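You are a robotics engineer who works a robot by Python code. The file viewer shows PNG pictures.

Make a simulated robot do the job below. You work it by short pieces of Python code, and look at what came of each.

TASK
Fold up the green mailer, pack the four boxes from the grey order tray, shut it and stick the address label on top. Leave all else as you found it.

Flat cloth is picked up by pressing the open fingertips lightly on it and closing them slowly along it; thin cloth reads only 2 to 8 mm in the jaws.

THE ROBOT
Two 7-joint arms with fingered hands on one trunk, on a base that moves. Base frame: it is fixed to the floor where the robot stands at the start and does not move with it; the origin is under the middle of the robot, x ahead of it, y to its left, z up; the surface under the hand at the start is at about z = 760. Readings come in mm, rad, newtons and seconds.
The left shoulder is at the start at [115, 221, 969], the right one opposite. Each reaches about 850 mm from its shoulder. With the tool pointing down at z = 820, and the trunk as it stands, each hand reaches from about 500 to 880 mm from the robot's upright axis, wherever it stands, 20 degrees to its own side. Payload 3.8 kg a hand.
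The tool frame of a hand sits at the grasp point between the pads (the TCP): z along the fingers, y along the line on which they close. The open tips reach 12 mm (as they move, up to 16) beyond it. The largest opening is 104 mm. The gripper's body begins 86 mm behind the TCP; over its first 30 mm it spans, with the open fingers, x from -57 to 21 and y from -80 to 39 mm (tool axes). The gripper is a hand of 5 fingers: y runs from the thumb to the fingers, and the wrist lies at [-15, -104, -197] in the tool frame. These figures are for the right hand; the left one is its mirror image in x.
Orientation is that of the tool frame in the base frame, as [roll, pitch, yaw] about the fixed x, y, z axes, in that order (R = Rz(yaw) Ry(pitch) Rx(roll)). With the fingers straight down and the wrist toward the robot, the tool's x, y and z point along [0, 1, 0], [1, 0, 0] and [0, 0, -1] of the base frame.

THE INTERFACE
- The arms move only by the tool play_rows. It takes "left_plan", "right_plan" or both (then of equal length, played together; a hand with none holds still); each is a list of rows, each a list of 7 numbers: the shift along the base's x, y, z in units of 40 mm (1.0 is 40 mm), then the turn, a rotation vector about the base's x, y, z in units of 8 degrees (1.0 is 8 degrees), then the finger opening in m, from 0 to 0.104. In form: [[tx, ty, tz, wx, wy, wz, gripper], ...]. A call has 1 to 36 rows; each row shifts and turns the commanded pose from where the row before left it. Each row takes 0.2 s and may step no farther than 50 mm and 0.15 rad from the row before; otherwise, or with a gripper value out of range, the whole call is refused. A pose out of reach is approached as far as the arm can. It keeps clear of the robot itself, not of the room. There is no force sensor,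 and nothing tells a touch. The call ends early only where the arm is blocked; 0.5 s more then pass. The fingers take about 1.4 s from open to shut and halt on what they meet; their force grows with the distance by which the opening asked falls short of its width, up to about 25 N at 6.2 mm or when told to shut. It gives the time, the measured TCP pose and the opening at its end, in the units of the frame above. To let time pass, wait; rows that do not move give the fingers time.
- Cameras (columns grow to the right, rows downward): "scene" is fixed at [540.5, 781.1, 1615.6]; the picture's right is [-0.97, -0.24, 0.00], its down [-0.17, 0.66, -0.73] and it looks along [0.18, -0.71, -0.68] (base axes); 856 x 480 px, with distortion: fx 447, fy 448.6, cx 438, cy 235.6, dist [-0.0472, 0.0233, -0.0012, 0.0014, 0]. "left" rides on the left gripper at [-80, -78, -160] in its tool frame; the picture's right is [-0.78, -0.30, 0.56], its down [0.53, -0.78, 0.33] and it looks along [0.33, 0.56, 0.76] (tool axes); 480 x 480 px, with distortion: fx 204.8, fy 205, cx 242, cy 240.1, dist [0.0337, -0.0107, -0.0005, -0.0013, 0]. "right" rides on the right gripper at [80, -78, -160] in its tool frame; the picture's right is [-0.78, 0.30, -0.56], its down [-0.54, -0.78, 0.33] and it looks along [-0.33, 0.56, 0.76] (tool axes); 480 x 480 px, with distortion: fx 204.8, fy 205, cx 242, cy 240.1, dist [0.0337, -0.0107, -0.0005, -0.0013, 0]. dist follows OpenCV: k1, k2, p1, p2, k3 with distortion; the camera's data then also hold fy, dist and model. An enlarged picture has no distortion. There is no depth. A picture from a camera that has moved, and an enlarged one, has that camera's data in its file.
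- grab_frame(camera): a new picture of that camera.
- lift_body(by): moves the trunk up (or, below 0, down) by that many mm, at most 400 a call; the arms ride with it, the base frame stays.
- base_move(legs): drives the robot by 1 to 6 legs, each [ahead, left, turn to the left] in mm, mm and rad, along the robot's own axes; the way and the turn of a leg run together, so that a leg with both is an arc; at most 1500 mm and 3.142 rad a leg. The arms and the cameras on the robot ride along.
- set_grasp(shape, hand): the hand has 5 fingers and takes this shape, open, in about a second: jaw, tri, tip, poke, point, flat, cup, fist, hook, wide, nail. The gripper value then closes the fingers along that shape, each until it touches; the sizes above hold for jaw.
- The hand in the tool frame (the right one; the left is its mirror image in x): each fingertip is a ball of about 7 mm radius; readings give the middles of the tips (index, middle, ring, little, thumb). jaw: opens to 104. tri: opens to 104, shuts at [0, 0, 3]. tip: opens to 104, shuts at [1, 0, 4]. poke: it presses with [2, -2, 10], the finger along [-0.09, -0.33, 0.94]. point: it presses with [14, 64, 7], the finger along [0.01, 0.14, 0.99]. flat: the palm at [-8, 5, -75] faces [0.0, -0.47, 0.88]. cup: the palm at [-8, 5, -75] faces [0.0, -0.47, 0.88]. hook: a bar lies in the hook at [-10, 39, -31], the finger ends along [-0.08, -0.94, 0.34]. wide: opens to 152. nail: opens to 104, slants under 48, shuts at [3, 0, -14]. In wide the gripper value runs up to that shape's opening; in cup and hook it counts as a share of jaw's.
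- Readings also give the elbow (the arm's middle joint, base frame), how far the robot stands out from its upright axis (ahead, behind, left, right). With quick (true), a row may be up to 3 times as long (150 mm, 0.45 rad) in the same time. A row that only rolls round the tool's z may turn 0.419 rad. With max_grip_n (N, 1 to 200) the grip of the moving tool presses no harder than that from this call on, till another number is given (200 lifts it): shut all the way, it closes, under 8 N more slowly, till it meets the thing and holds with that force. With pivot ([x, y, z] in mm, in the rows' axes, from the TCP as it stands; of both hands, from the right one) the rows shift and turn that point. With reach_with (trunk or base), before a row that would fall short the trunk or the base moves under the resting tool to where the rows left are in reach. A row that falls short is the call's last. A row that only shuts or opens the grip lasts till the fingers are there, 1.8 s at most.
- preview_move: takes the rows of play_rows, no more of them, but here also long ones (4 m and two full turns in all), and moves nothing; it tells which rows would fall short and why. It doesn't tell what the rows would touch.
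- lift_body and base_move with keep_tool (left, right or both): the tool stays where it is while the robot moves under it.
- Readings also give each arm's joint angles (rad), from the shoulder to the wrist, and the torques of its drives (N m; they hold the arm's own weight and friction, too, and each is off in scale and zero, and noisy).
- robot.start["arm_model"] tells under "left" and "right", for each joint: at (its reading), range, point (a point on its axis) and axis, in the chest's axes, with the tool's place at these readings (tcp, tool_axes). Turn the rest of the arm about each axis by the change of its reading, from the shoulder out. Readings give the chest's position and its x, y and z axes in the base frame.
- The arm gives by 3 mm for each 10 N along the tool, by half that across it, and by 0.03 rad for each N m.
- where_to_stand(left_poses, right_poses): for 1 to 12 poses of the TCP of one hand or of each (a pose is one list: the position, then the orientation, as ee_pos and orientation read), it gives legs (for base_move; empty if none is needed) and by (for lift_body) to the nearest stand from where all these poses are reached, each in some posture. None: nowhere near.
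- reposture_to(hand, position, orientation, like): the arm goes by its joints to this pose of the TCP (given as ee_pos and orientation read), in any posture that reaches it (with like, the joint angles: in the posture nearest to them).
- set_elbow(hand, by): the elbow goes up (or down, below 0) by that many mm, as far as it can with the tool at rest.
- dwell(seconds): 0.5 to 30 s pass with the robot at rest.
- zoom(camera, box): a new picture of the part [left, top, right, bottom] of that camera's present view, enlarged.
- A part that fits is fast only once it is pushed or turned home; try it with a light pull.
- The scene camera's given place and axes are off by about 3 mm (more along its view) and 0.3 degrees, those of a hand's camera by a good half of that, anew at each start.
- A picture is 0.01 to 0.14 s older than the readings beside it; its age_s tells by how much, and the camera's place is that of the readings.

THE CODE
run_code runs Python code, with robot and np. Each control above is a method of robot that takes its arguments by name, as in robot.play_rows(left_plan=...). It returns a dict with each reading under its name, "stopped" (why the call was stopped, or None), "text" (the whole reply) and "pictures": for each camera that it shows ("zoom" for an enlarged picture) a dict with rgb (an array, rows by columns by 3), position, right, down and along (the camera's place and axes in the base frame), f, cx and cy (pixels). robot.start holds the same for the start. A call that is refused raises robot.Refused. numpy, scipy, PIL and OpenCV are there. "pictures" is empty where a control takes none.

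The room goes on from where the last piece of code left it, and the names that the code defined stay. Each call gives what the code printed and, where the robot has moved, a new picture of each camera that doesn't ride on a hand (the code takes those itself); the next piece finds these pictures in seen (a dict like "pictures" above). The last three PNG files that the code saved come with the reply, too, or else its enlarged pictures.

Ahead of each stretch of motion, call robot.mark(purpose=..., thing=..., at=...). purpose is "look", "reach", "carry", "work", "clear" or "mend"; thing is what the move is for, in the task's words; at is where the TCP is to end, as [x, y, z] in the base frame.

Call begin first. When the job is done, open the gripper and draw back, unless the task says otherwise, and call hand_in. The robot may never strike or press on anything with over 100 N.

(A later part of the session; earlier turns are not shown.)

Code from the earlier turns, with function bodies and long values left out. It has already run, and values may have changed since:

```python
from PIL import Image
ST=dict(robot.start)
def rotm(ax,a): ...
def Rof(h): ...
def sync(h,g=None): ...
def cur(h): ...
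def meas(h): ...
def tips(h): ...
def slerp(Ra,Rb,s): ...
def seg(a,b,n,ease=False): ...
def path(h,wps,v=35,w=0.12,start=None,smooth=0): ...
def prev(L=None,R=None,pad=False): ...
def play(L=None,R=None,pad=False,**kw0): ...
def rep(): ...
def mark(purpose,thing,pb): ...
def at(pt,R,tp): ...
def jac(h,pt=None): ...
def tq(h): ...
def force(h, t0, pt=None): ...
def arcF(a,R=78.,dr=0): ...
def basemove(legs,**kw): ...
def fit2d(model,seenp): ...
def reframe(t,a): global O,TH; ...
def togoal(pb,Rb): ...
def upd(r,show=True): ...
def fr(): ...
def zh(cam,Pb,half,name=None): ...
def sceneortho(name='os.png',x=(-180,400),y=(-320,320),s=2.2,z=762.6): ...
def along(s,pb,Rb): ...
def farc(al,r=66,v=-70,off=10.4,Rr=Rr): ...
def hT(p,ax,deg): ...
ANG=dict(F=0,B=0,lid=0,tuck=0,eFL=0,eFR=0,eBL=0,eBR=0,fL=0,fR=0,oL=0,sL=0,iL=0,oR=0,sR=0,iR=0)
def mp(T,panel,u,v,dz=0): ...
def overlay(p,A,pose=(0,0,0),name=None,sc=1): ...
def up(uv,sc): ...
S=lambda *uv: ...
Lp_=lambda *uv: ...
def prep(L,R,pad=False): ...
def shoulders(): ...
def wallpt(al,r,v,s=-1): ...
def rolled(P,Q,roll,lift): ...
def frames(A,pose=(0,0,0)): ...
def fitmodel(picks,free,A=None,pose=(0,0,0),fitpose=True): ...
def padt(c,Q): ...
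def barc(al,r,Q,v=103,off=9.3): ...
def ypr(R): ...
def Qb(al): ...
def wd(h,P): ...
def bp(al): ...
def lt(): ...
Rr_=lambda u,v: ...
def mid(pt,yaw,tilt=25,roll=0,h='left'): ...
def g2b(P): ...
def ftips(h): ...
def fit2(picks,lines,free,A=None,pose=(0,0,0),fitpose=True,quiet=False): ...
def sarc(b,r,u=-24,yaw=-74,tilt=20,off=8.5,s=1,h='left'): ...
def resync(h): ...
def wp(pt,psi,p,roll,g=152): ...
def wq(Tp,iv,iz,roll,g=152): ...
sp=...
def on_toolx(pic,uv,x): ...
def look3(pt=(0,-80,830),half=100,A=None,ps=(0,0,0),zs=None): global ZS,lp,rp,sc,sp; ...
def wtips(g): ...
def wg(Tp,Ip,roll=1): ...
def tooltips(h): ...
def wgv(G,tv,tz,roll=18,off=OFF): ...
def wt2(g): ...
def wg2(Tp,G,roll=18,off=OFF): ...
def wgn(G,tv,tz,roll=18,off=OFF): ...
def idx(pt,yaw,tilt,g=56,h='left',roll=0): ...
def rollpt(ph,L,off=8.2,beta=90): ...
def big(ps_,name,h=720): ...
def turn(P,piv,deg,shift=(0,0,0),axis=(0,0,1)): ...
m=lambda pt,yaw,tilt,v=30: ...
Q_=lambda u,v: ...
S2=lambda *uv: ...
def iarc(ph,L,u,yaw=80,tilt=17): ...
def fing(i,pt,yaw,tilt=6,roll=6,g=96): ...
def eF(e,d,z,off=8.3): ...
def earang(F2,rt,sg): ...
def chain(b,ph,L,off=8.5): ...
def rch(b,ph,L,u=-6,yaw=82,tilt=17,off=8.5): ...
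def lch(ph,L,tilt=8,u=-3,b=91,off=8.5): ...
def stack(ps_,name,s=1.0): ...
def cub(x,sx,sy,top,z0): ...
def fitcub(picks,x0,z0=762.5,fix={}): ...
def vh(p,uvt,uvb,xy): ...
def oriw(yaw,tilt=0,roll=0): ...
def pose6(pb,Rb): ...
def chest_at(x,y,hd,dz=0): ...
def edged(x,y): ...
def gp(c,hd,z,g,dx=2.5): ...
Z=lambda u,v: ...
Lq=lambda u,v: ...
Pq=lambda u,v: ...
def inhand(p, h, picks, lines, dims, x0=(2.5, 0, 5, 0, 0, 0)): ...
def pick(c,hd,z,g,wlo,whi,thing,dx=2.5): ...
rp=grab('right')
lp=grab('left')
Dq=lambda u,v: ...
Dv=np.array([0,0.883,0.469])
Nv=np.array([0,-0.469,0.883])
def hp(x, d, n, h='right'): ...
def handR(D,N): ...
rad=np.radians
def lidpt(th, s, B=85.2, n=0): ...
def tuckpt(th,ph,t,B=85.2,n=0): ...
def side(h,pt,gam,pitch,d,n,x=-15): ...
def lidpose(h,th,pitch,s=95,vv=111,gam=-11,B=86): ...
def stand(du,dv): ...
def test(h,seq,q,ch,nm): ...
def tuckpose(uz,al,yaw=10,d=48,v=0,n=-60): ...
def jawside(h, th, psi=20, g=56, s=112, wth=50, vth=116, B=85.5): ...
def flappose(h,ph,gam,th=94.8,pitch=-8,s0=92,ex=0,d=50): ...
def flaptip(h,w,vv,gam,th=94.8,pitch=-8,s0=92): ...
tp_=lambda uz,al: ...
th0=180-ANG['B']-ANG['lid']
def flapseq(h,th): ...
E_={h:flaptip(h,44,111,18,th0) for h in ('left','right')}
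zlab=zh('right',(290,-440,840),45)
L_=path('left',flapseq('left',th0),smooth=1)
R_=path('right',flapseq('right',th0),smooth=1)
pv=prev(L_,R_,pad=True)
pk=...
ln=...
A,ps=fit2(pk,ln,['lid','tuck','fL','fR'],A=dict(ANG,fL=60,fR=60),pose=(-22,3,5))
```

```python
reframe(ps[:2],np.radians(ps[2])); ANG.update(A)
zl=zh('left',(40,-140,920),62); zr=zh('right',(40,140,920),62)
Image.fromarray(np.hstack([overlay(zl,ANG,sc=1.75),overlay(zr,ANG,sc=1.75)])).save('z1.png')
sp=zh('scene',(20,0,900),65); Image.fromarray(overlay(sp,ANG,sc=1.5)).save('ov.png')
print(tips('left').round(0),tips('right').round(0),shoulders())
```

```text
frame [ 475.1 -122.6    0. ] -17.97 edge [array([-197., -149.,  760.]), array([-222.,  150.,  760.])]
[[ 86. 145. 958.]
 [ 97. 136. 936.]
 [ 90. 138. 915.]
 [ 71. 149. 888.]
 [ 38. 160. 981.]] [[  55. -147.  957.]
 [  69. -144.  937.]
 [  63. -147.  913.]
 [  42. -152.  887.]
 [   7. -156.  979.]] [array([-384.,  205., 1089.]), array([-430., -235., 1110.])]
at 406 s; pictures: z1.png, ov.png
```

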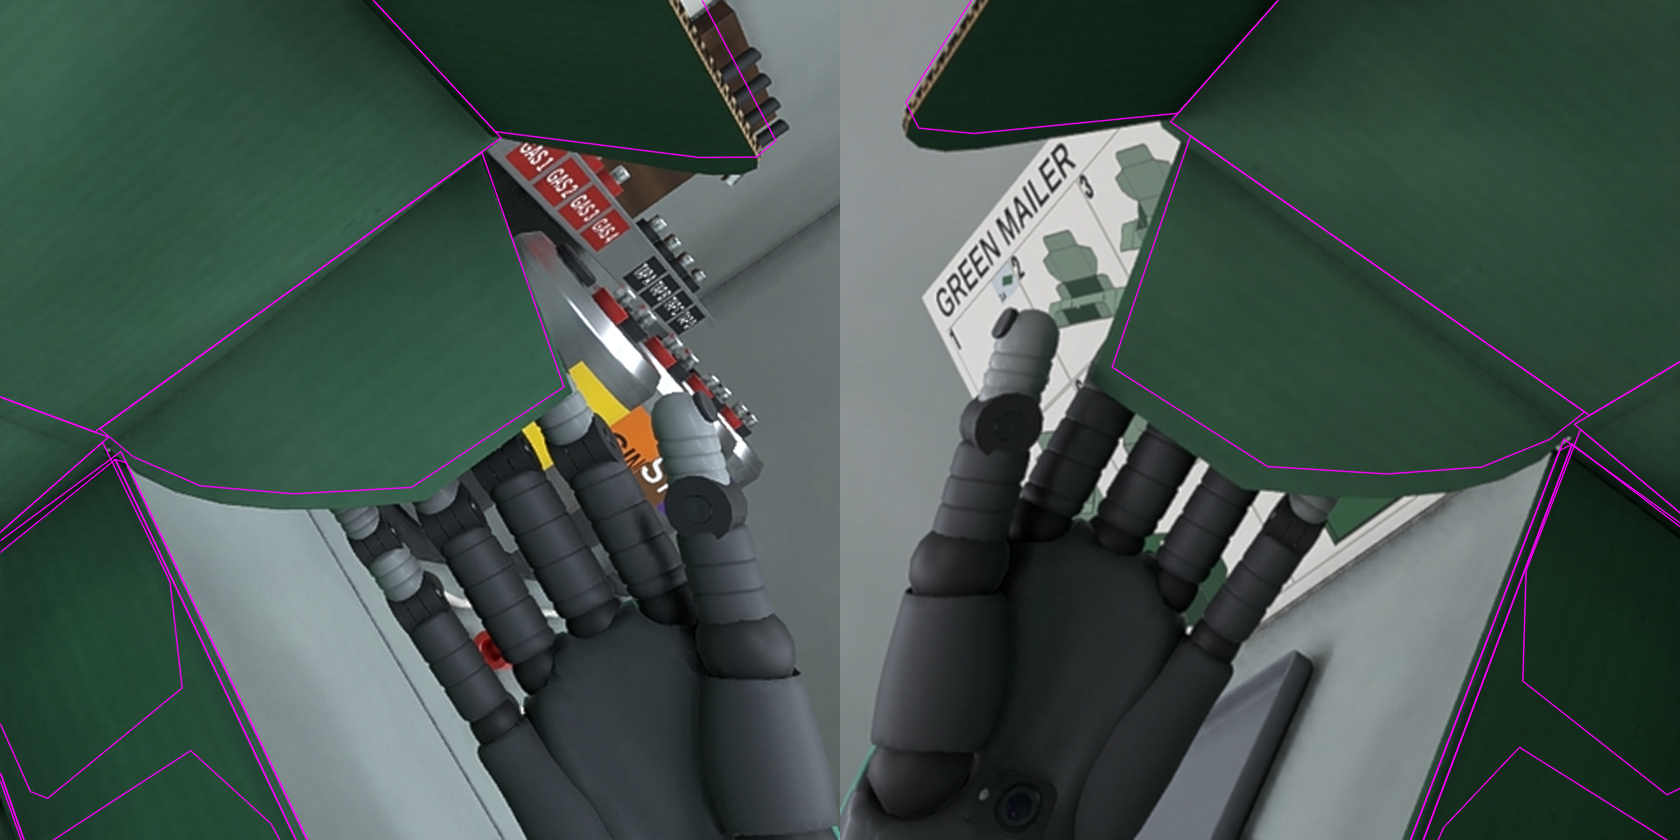

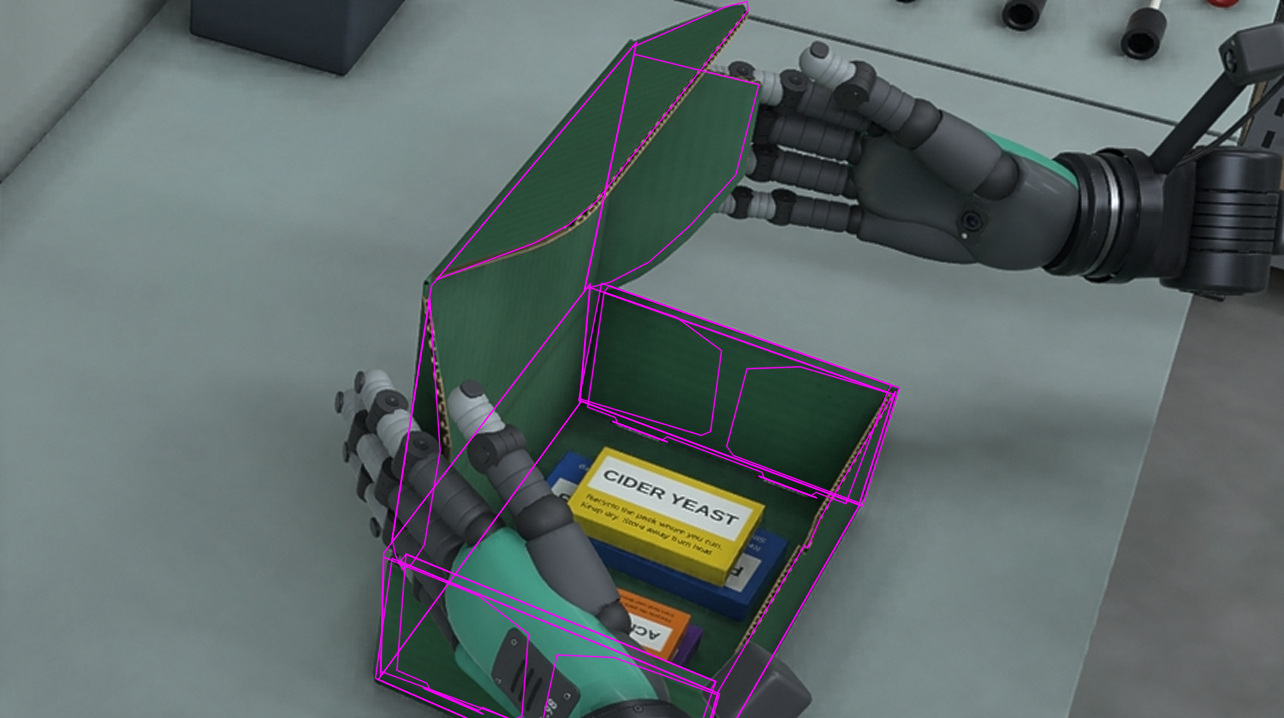

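```python
U=lambda u,v,s=1.75:((u+.5)/s-.5,(v+.5)/s-.5)
pk=[(zl,U(573,393),'fR',273,-178),(zl,U(427,499),'fR',220,-178),(zl,U(499,137),'lid',304,-110),(zr,U(1091-840,377),'fL',273,178),(zr,U(1255-840,489),'fL',220,178),(zr,U(1162-840,120),'lid',304,110),
    (sp,S(760,84),'fR',273,-178),(sp,S(743,180),'fR',220,-178),(sp,S(426,283),'lid',304,110),(sp,S(632,41),'lid',304,-110),(sp,S(899,387),'oR',-78,-199.4),(sp,S(375,680),'oL',78,120.5),
    (lp,S(179,690),'oL',-78,120.5),(lp,S(273,630),'oL',-78,199.4),(lp,S(451,580),'oR',-78,-199.4),(rp,Rr_(992,606),'oL',-78,199.4),(rp,Rr_(1054,640),'oL',-78,120.5),(rp,Rr_(1210,566),'oR',-78,-199.4)]
A,ps=fit2(pk,[(sp,S(441,400),'fL',(297.5,110),(273,178))],['B','lid','fL','fR'])
T=frames(A,ps)
for h,k_,s_ in (('left','fL',1),('right','fR',-1)):
    p,Q=meas(h)
    for uu in (220,247,273):
        t=(mp(T,k_,uu,s_*178)-p)@Q; print(h,uu,mp(T,k_,uu,s_*178).round(0),round(t[0]),round(t@Dv),round(t@Nv))
```

```text
pose [-0.2  1.3  0.1] {'B': 89.6, 'lid': -1.4, 'fL': 36.2, 'fR': 50.8} res [1.6 0.9 1.2 1.5 2.  1.7 1.7 1.  1.7 0.8 1.  0.3 2.1 1.3 1.  1.6 1.7 0.6] [-1.6]
left 220 [ 38. 166. 906.] 33 16 -70
left 247 [ 39. 166. 933.] 6 20 -72
left 273 [ 40. 166. 959.] -19 24 -73
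right 220 [  26. -152.  907.] -34 38 -64
right 247 [  27. -152.  934.] -8 42 -66
right 273 [  28. -152.  960.] 18 46 -67
at 406 s; pictures: none, as the robot has not moved
```

```python
reframe(ps[:2],np.radians(ps[2])); ANG.update(A)
mark('work','lid flaps',meas('left')[0])
before={h:meas(h)[0] for h in ('left','right')}
r=robot.lift_body(by=110,keep_tool='both'); upd(r,show=False); print(r['stopped'])
sync('left',0.104); sync('right',0.104); rep(); print(shoulders(),ST['trunk travel left (down, up)'])
for h in ('left','right'): print(h,(meas(h)[0]-before[h]).round(1),(tips(h)-ftips(h)).mean(0).round(1))
look3((30,0,900),130)
```

```text
frame [ 475.3 -121.3    0. ] -17.87 edge [array([-197., -150.,  760.]), array([-222.,  149.,  760.])]
None
t 408.3
  left [ -6.8 106.3 932.1] err [0. 0. 0.] [0. 0. 0.] w 96.1 q [-0.23  0.46  0.09  1.76  2.28 -0.77 -0.36] elbow [-462.  296.  963.]
  right [-28.3 -96.8 929.7] err [0. 0. 0.] [0. 0. 0.] w 0.1 q [-0.09  0.44 -0.43  1.81 -0.52  0.34  2.33] elbow [-498. -395.  951.]
[array([-413.,  211., 1206.]), array([-461., -228., 1227.])] [-295.0, 161.0]
left [ 0.8 -0.6 -1.2] [0.8 2.4 0.2]
right [-0.6 -0.2 -2.8] [-0.4 -1.1 -2.4]
at 408 s; pictures: scene, ov.png, ov2.png
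```

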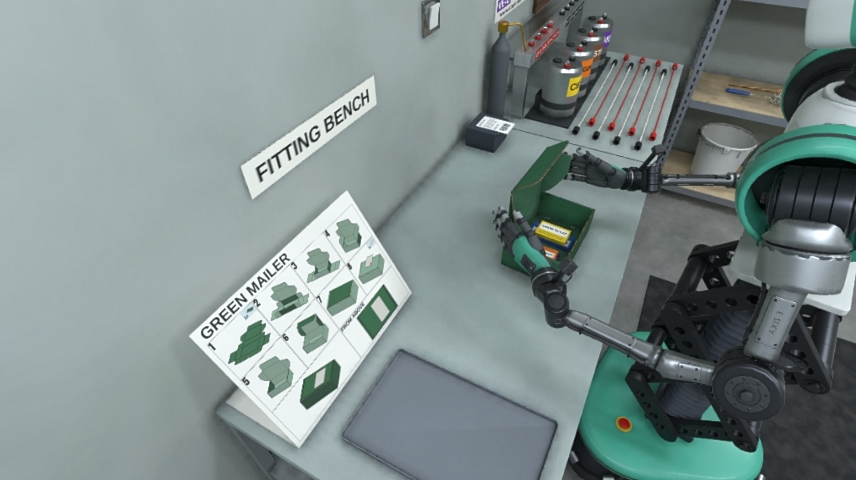

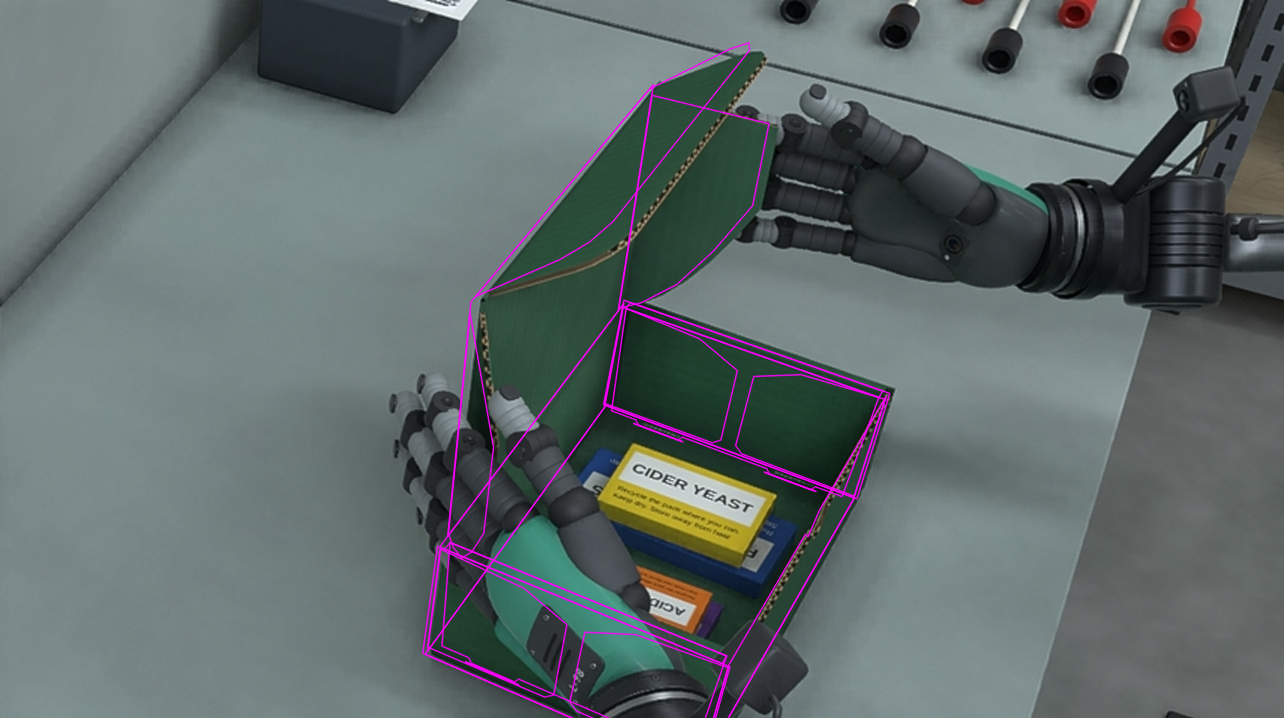

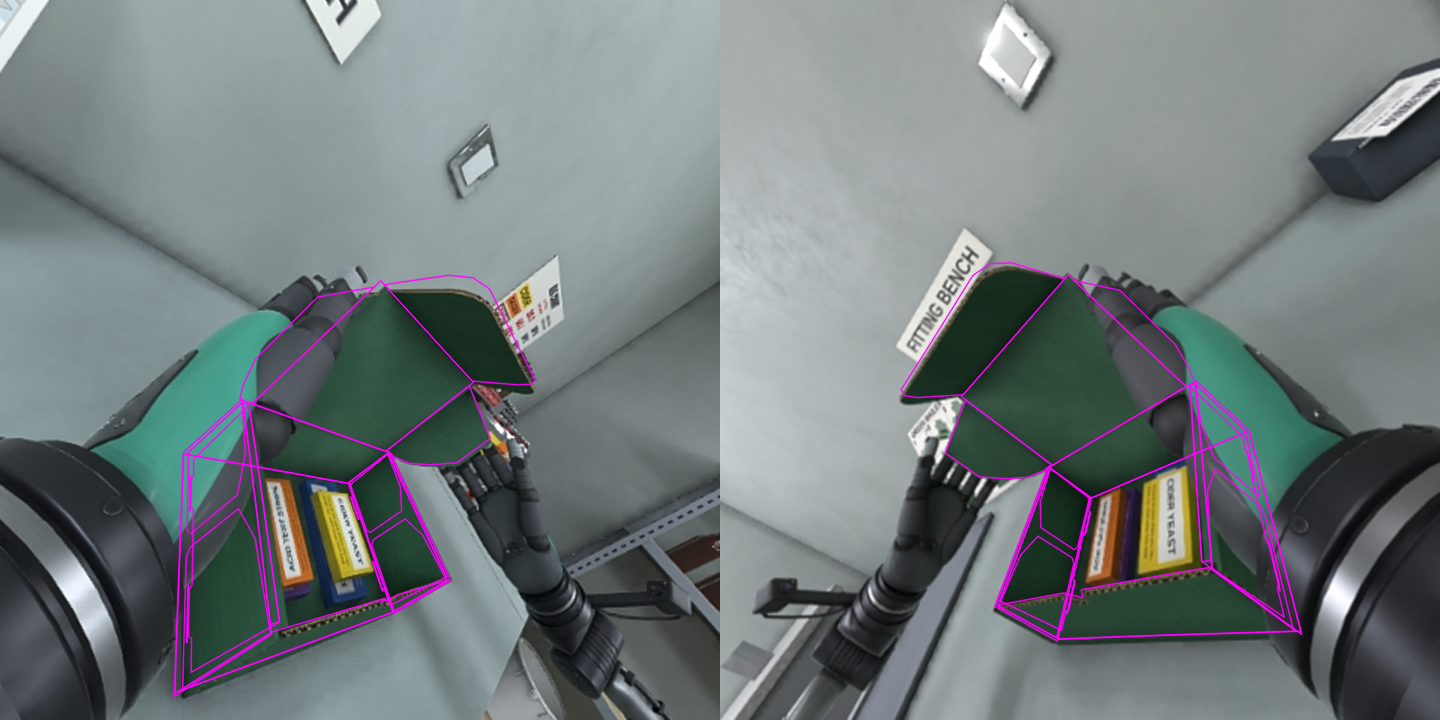

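```python
reframe((-2,-2),0); ANG.update(tuck=52,lid=-0.5)
def fp(h,ph,d,gam,th=91,B=89.6,pitch=-8,s0=92,du=0):
    n=np.interp(d,[-10,22,42,50,75],[-72,-71,-66,-64,-63]); uz=lidpt(th,s0,B,n=-68*np.sin(rad(ph)))
    return side(h,(uz[0]+du,109.8+68*np.cos(rad(ph)),uz[1]),gam,pitch,d,n,x=-11)
print((fp('left',37,21,24)[0]-cur('left')[0]).round(1),(fp('right',52,42,12)[0]-cur('right')[0]).round(1))
def multi(h,wps,ns):
    a=cur(h); out=[]
    for w_,n_ in zip(wps,ns): out+=seg(a,w_,n_); a=w_
    return out
L_=multi('left',[fp('left',46,23,6),fp('left',62,30,-4),fp('left',76,42,-4)],[3,2,2])
R_=multi('right',[fp('right',55,42,2),fp('right',65,44,-4),fp('right',76,46,-4)],[3,2,2])
mark('work','lid flaps',L_[-1][0])
pv=prev(L_,R_)
if 'fall short' not in pv['text']:
    r=play(L_,R_)
    look3((30,0,900),130,dict(ANG,fL=76,fR=76))
```

```text
frame [ 472.7 -122.6    0. ] -17.87 edge [array([-195., -148.,  760.]), array([-220.,  151.,  760.])]
[-6.6 -0.6  4.9] [-4.4 -1.1  6.6]
preview 7 rows: every row is in reach
left fingertips at the last pose, as now bent (base frame): [[548.0, -16.0, 960.0], [563.0, -18.0, 939.0], [556.0, -16.0, 917.0], [536.0, -11.0, 891.0], [503.0, -1.0, 983.0]]
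right fingertips at the last pose, as now bent (base frame): [[469.0, -256.0, 962.0], [481.0, -262.0, 942.0], [476.0, -259.0, 918.0], [456.0, -251.0, 892.0], [422.0, -240.0, 983.0]]
t 410.5
  left [-26.2  58.4 940.6] err [-0.4  0.9  1.7] [ 0.1  0.1 -0.1] w 0.0 q [-0.49 -0.02  0.04  2.05  2.17 -0.38 -0.67] elbow [-556.  166.  958.]
  right [-29.7 -58.3 941.7] err [ 0.1 -0.1  3.3] [-0.   0.   0.4] w 0.1 q [-0.3   0.06 -0.36  1.89 -0.61  0.23  2.08] elbow [-548. -279.  937.]
at 411 s; pictures: scene, ov.png, ov2.png
```

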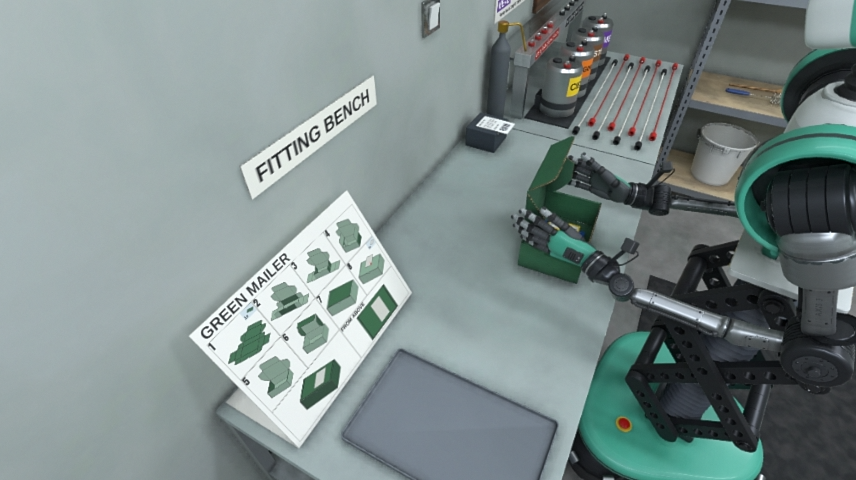

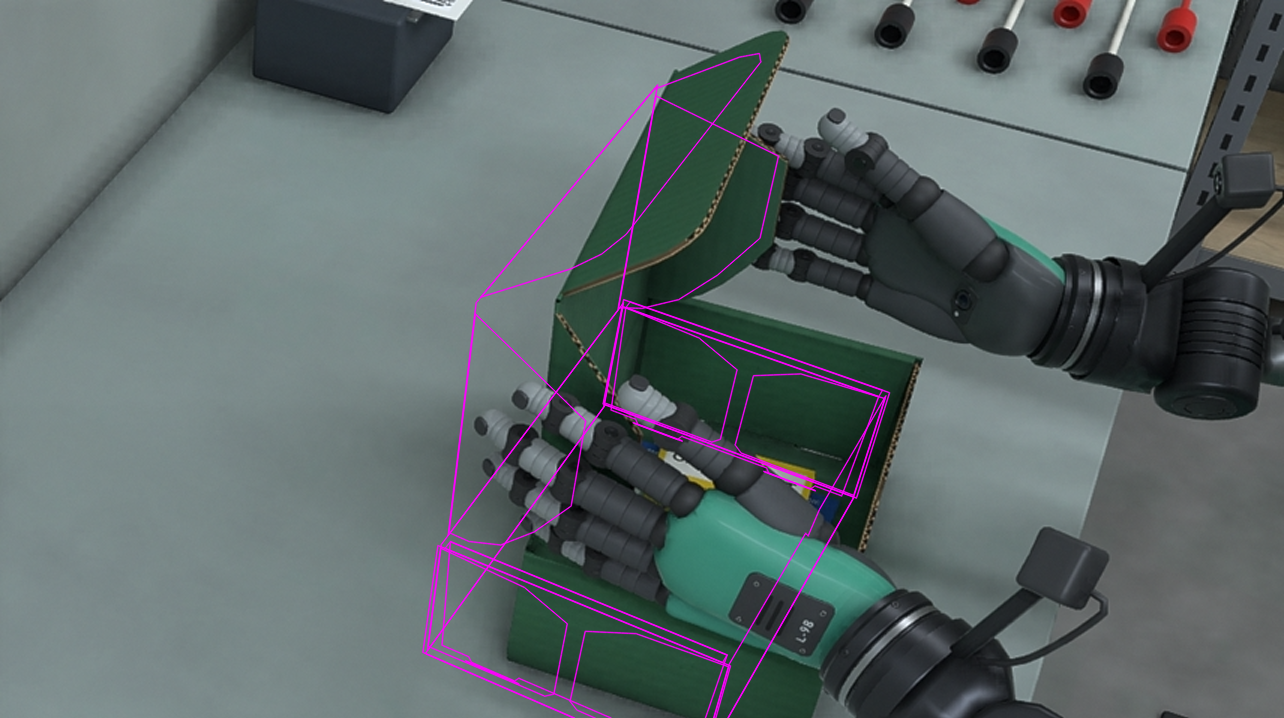

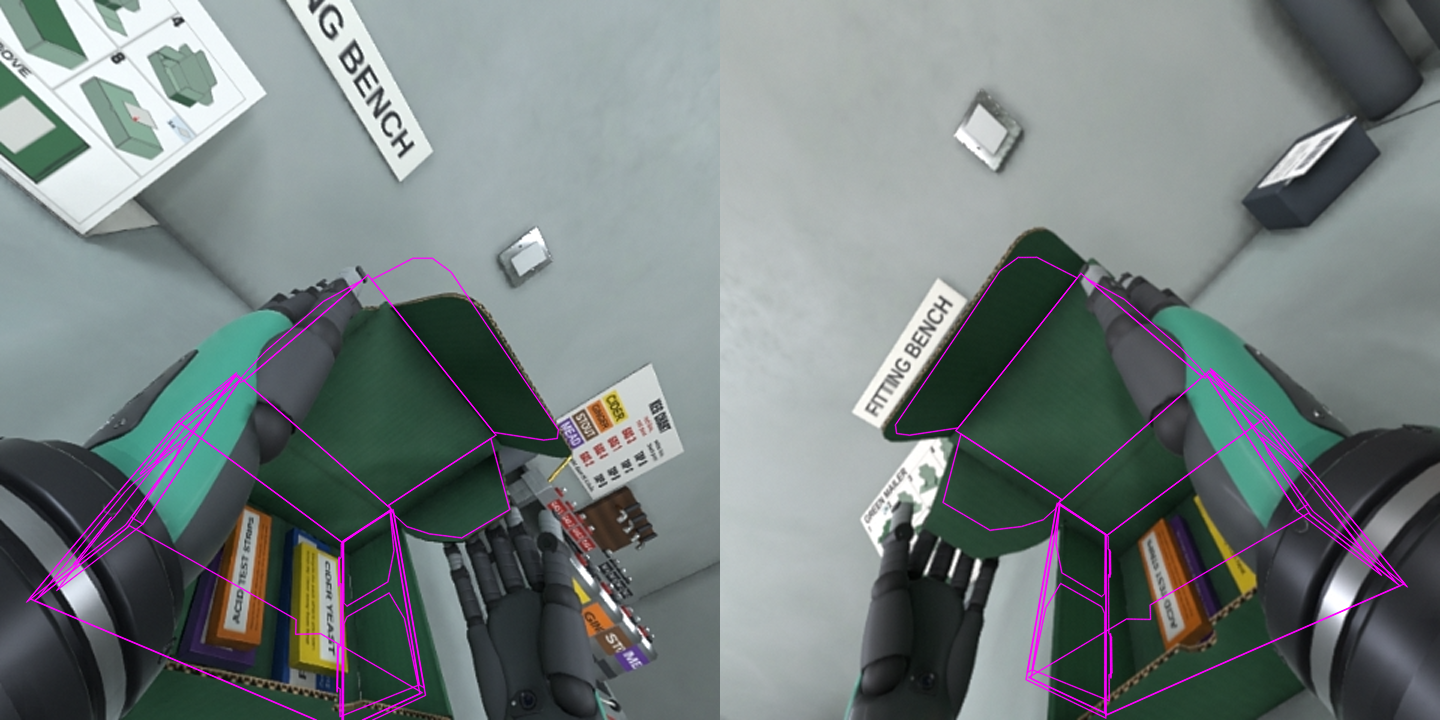

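```python
big([sp],'a.png',718); big([lp,rp],'b.png',720)
zl=zh('left',(20,-130,920),70); zr=zh('right',(0,130,920),70); big([zl,zr],'z1.png',840)
```

```text
at 411 s; pictures: a.png, b.png, z1.png
```

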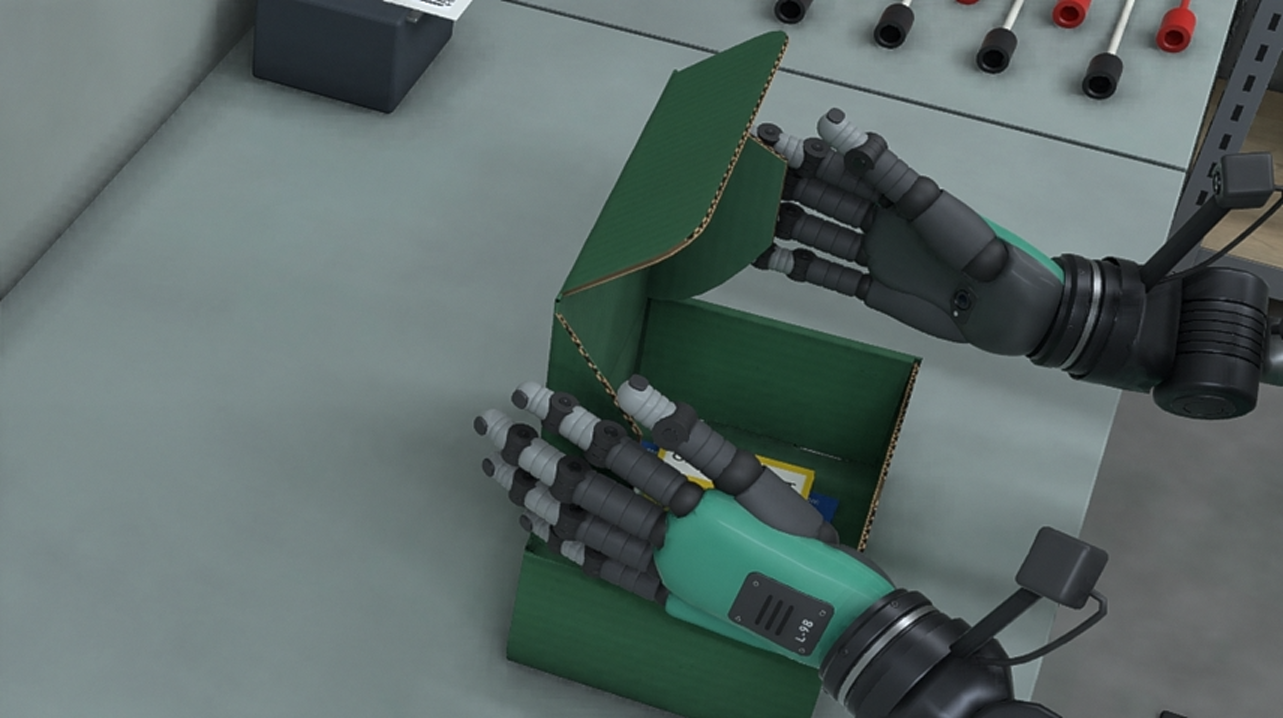

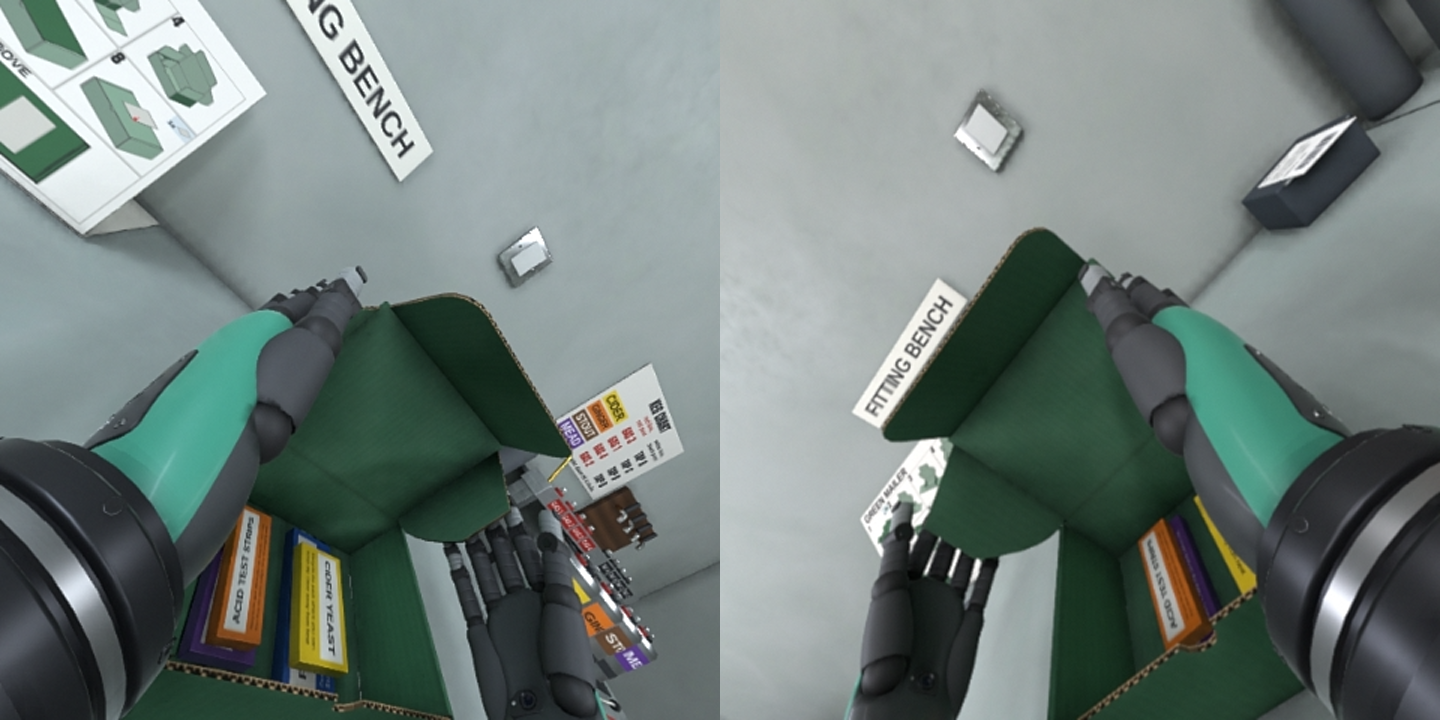

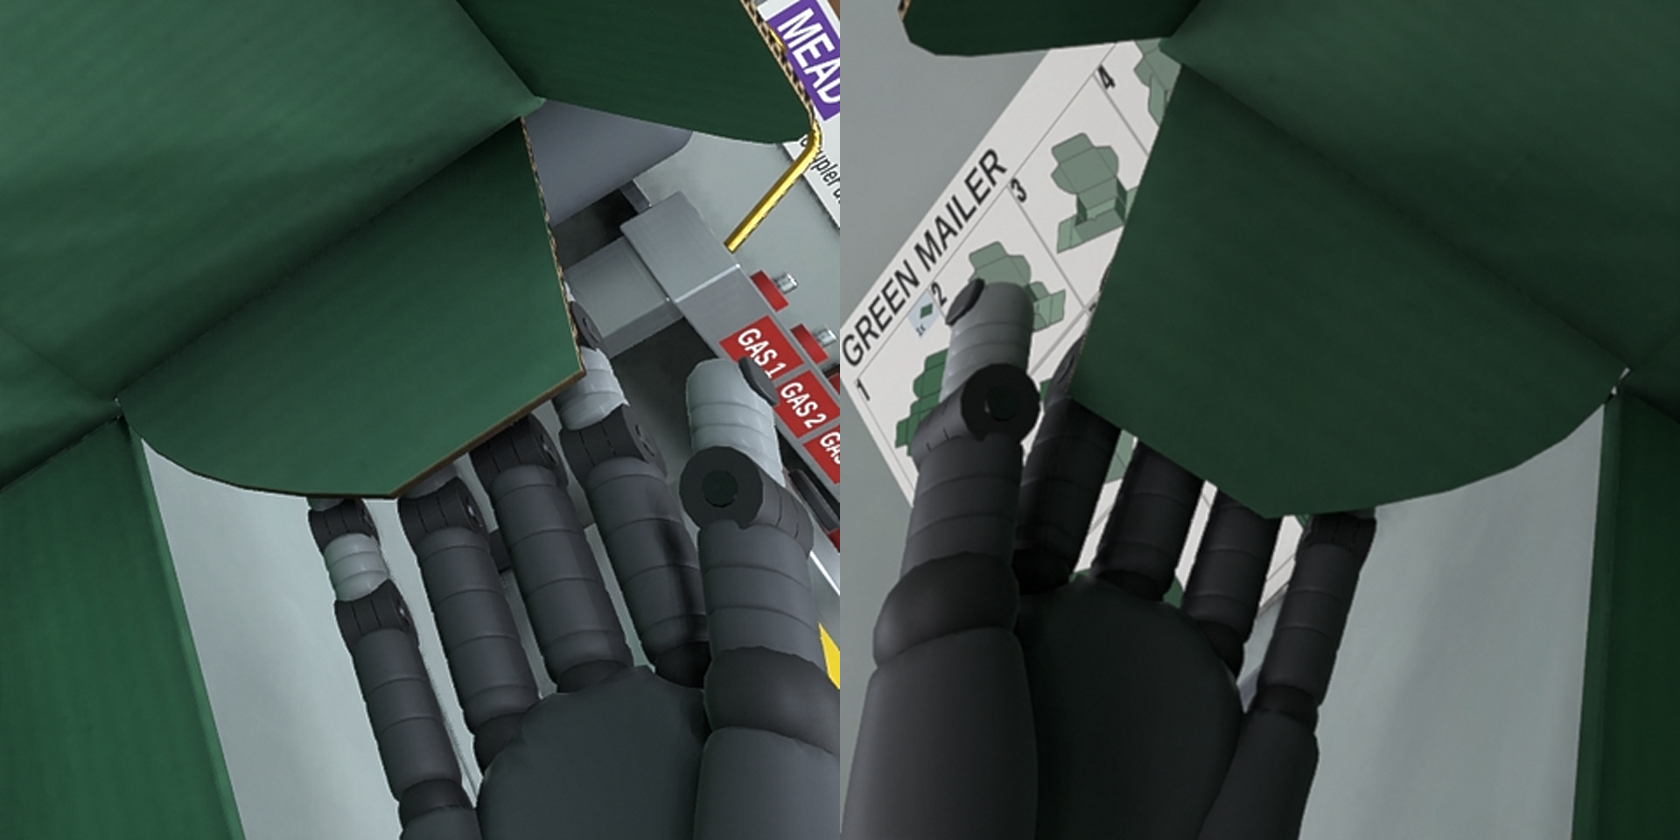

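```python
pk=[(zl,U(585,373),'fR',273,-178),(zl,U(394,497),'fR',220,-178),(zl,U(546,102),'lid',304,-110),(zr,U(1068-840,396),'fL',273,178),(zr,U(1267-840,519),'fL',220,178),(zr,U(1158-840,42),'lid',304,110),
    (sp,S(787,162),'fR',273,-178),(sp,S(772,243),'fR',220,-178),(sp,S(557,300),'lid',304,110),(sp,S(673,71),'lid',304,-110),(sp,S(921,359),'oR',-78,-199.4),(sp,S(506,659),'oL',78,120.5),(sp,S(527,549),'oL',78,199.4),
    (lp,S(385,302),'lid',304,110)]
A,ps=fit2(pk,[(sp,S(600,377),'fL',(297.5,110),(273,178)),(sp,S(880,480),'F',(-154.5,118),(-154.5,-118)),(lp,S(250,677),'F',(-154.5,118),(-154.5,-118)),(rp,Rr_(1140,680),'F',(-154.5,118),(-154.5,-118))],['B','lid','fL','fR'],A=dict(ANG,fL=60,fR=76),pose=(-25,-15,8))
T=frames(A,ps)
for h,k_,s_ in (('left','fL',1),('right','fR',-1)):
    p,Q=meas(h)
    for uu in (220,273):
        t=(mp(T,k_,uu,s_*178)-p)@Q; print(h,uu,mp(T,k_,uu,s_*178).round(0),round(t[0]),round(t@Dv),round(t@Nv))
    print(h,[(round(t[0]),round(np.dot(t,Dv)),round(np.dot(t,Nv))) for t in np.array(ST[h+'_fingertips'])])
```

```text
pose [-22.6 -28.8   8.1] {'B': 91.2, 'lid': -4.7, 'fL': 49.7, 'fR': 101.9} res [1.6 0.9 1.9 1.1 1.9 2.1 1.3 0.6 3.4 1.3 1.2 0.4 1.9 1.2] [ 0.7  0.8  1.5 -1.9]
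left 220 [-18. 127. 908.] 33 9 -69
left 273 [-14. 128. 961.] -19 19 -68
left [(-13, 73, -63), (12, 85, -67), (32, 75, -66), (54, 49, -67), (-41, 28, -68)]
right 220 [   3. -122.  909.] -37 32 -62
right 273 [   6. -121.  962.] 15 42 -60
right [(11, 74, -68), (-10, 84, -68), (-33, 76, -69), (-55, 50, -68), (40, 28, -68)]
at 411 s; pictures: none, as the robot has not moved
```

```python
reframe(ps[:2],np.radians(ps[2])); ANG.update(A); sync('left',0.104); sync('right',0.104)
T=frames(ANG); P=cur('left'); hinge=mp(T,'lid',247,109.8); edge=mp(T,'fL',247,178); tpt=(edge-P[0])@P[1]; print(hinge.round(1),edge.round(1),shoulders())
def lf(ph,dyaw):
    e=hinge+rotm([0,0,1],rad(ph-ANG['fL']))@(edge-hinge); Q=rotm([0,0,1],rad(dyaw))@P[1]; return (at(e,Q,tpt),Q,104)
L_=multi('left',[lf(62,5),lf(78,11),lf(96,16)],[2,2,2])
mark('work','left lid flap',L_[-1][0])
pv=prev(L_)
if 'fall short' not in pv['text']:
    r=play(L_)
    look3((30,0,900),130,dict(ANG,fL=100,fR=102))
```

```text
frame [ 442.4 -143.1    0. ] -9.77 edge [array([-187.,  -94.,  760.]), array([-170.,  206.,  760.])]
[ 80.4 109.8 931.9] [ 28.5 153.9 935.1] [array([-351.,  294., 1206.]), array([-460., -134., 1227.])]
preview 6 rows: left hand would fall short: row 4, 5, 6 (row 4: the arm would meet the robot's body; short by 9.0 mm and 0.052 rad; another posture of the arm reaches the last pose; with reach_with the robot looks for a place from which the rows are in reach)
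left fingertips at the last pose, as now bent (base frame): [[527.0, -44.0, 960.0], [542.0, -47.0, 939.0], [534.0, -47.0, 917.0], [514.0, -47.0, 891.0], [478.0, -47.0, 983.0]]
at 411 s; pictures: scene
```

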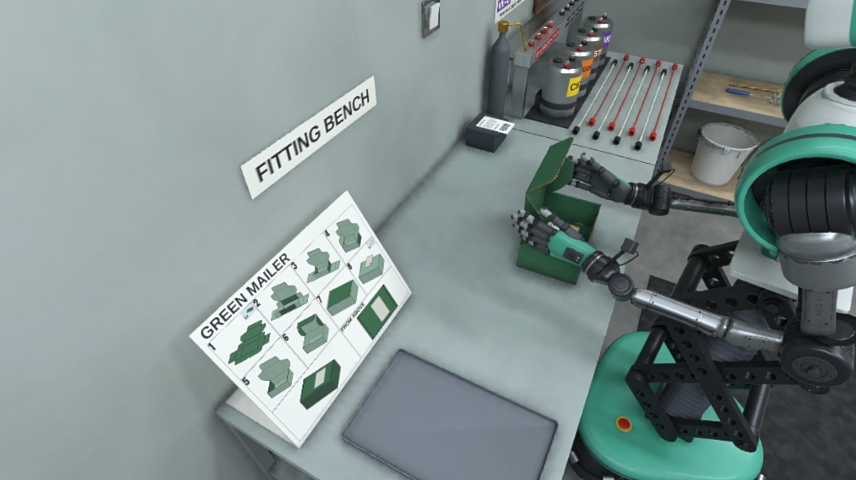

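```python
n=7; phs=np.linspace(ANG['fL'],96,n+1)[1:]; dys=np.interp(phs,[ANG['fL'],62,78,96],[0,5,11,16]); ss=np.arange(1,n+1)/n
ROT,SH=-9,np.array([28,30,0]); PRt=cur('right')
L_=[turn(lf(ph,dy),(0,0,0),ROT*s_,SH*s_) for ph,dy,s_ in zip(phs,dys,ss)]
R_=[turn(PRt,(0,0,0),ROT*s_,SH*s_) for s_ in ss]
mark('work','left lid flap',L_[-1][0])
pv=prev(L_,R_)
if 'fall short' not in pv['text']:
    r=play(L_,R_)
    look3((50,30,900),130,dict(ANG,fL=100,fR=102),(SH[0],SH[1],ROT))
```

```text
preview 7 rows: every row is in reach
left fingertips at the last pose, as now bent (base frame): [[574.0, -34.0, 960.0], [589.0, -39.0, 939.0], [582.0, -38.0, 917.0], [561.0, -34.0, 891.0], [526.0, -29.0, 983.0]]
right fingertips at the last pose, as now bent (base frame): [[482.0, -234.0, 962.0], [495.0, -241.0, 941.0], [489.0, -239.0, 919.0], [470.0, -228.0, 892.0], [440.0, -211.0, 983.0]]
t 415.1
  left [ 45.   60.8 940.4] err [-0.1  0.3 -0.2] [ 0.1 -0.2  0.3] w 95.9 q [-0.38 -0.08 -0.05  1.97  2.42 -0.23 -1.01] elbow [-473.  241.  947.]
  right [ 13.3   5.2 940.9] err [ 0.8  1.3 -0.8] [-0.3 -0.1 -0.1] w 0.1 q [ 0.01  0.3  -0.83  1.8   1.4   0.56  0.26] elbow [-488. -249.  932.]
at 415 s; pictures: scene, ov.png, ov2.png
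```

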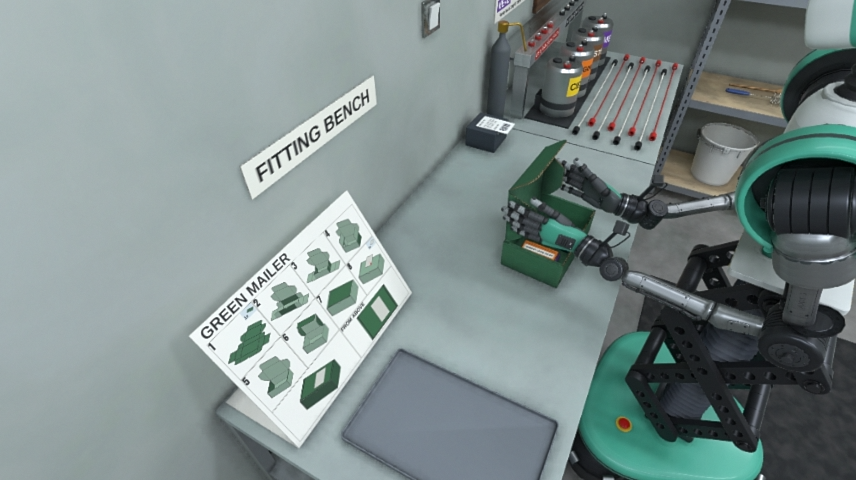

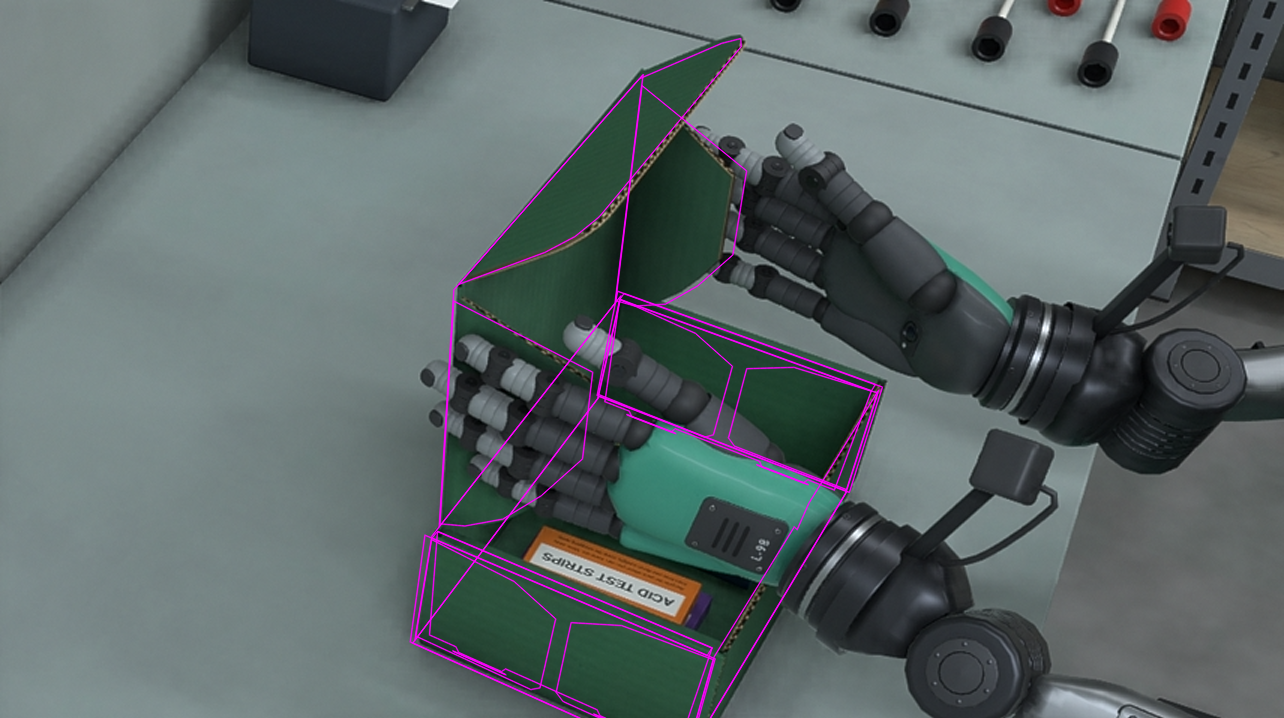

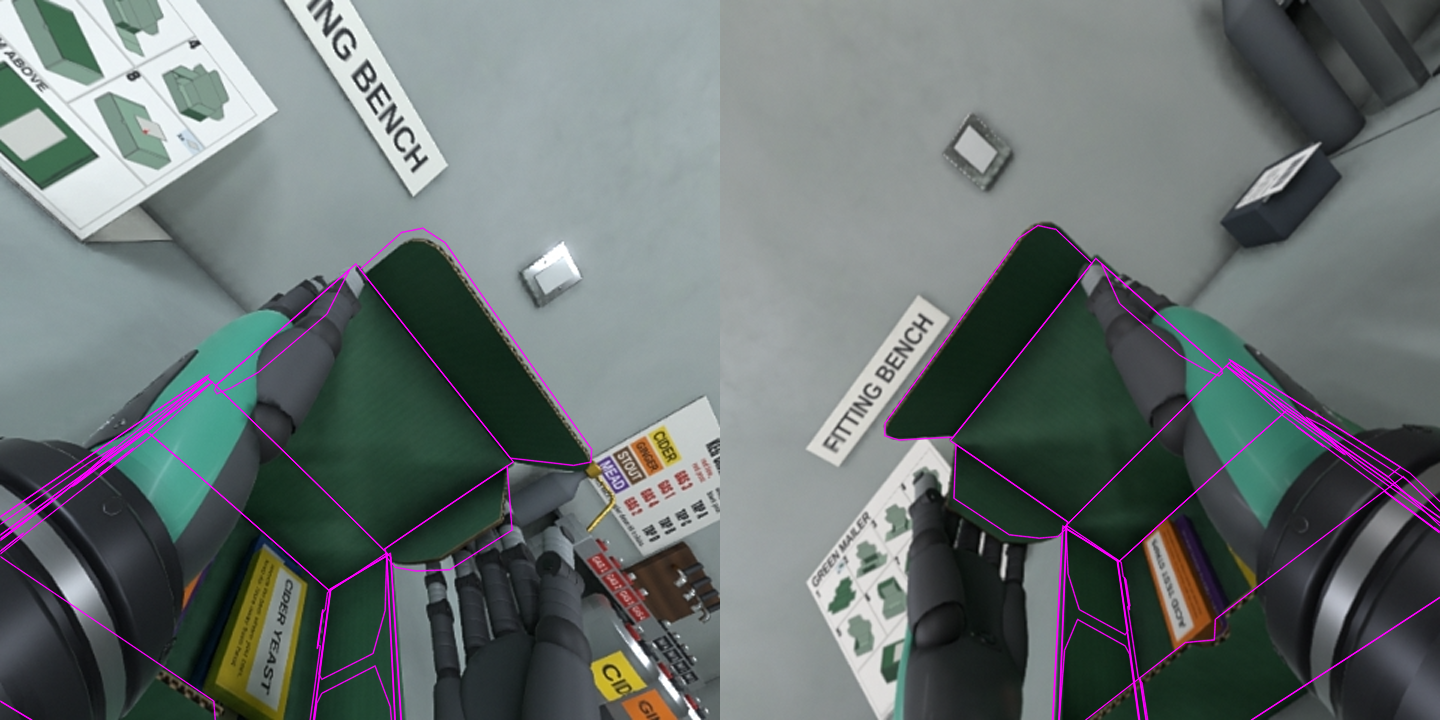

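```python
reframe(SH[:2],rad(ROT)); print(shoulders()); sync('left',0.104); sync('right',0.104)
def jpose(h,th,B=89.5,s=112,w=54,vv=112.3,psi=17.3,g=64,pt=52):
    sg=1 if h=='left' else -1; t=rad(th); sv=np.array([-np.cos(t),0,np.sin(t)]); wv=np.array([-np.sin(t),0,-np.cos(t)])
    nt=np.sin(rad(pt))*sv-np.cos(rad(pt))*wv; vin=np.array([0,-sg,0.]); p=rad(psi)
    y=np.cos(p)*nt+np.sin(p)*vin; z=-np.sin(p)*nt+np.cos(p)*vin; Q=np.stack([np.cross(y,z),y,z],1)
    uz=lidpt(th,s,B,n=-w); return (at((uz[0],sg*vv,uz[1]),Q,(0,-g/2-7,3.3)),Q,g)
SP={}; PATH={}
for h in ('left','right'):
    sg=1 if h=='left' else -1; P=cur(h); mt=hp(-11,84,-67.5,h); tip0=P[0]+P[1]@mt
    J=jpose(h,92,w=22,vv=198); SP[h]=(J[0],J[1],104); tip2=J[0]+J[1]@mt
    Q1=rotm([0,0,1],rad(-sg*14))@P[1]; tip1=tip0+[8,sg*42,0]; Q2=slerp(Q1,J[1],0.25); tipm=np.array([tip1[0]+5,sg*182,tip1[2]+20])
    out=[]
    for (a,Qa),(b,Qb),n in (((tip0,P[1]),(tip1,Q1),3),((tip1,Q1),(tipm,Q2),2),((tipm,Q2),(tip2,J[1]),6)):
        for i in range(1,n+1):
            Q=slerp(Qa,Qb,i/n); out.append((at(a+(b-a)*i/n,Q,mt),Q,104))
    PATH[h]=out; print(h,tip0.round(0),tip2.round(0),J[0].round(0),wd(h,J),wd(h,jpose(h,45)))
pv=prev(PATH['left'],PATH['right'])
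ext={h:PATH[h]+seg(SP[h],jpose(h,92),3)+[jpose(h,t) for t in np.arange(85,39,-7)] for h in ('left','right')}
pv2=prev(ext['left'],ext['right'])
```

```text
frame [ 475.1 -118.2    0. ] -18.77 edge [array([-193., -156.,  760.]), array([-223.,  143.,  760.])]
[array([-415.,  202., 1206.]), array([-456., -238., 1227.])]
left [ 81. 117. 941.] [ 161.  177. 1057.] [ 84. 190. 982.] (np.float64(589.0), array([ 69., 409., 941.])) (np.float64(522.0), array([-25., 323., 880.]))
right [  58. -110.  942.] [ 161. -177. 1057.] [  84. -190.  982.] (np.float64(622.0), array([  69., -409.,  941.])) (np.float64(560.0), array([ -25., -323.,  880.]))
preview 11 rows: every row is in reach
left fingertips at the last pose, as now bent (base frame): [[664.0, 8.0, 1064.0], [683.0, -7.0, 1055.0], [697.0, -4.0, 1036.0], [709.0, 12.0, 1009.0], [635.0, 53.0, 1059.0]]
right fingertips at the last pose, as now bent (base frame): [[546.0, -335.0, 1062.0], [570.0, -338.0, 1056.0], [579.0, -347.0, 1036.0], [579.0, -366.0, 1010.0], [496.0, -356.0, 1060.0]]
preview 21 rows: every row is in reach
left fingertips at the last pose, as now bent (base frame): [[435.0, -4.0, 1009.0], [452.0, -19.0, 1021.0], [476.0, -20.0, 1018.0], [505.0, -10.0, 1005.0], [423.0, 35.0, 975.0]]
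right fingertips at the last pose, as now bent (base frame): [[374.0, -186.0, 1008.0], [395.0, -188.0, 1022.0], [415.0, -200.0, 1018.0], [432.0, -226.0, 1005.0], [340.0, -212.0, 976.0]]
at 416 s; pictures: scene
```

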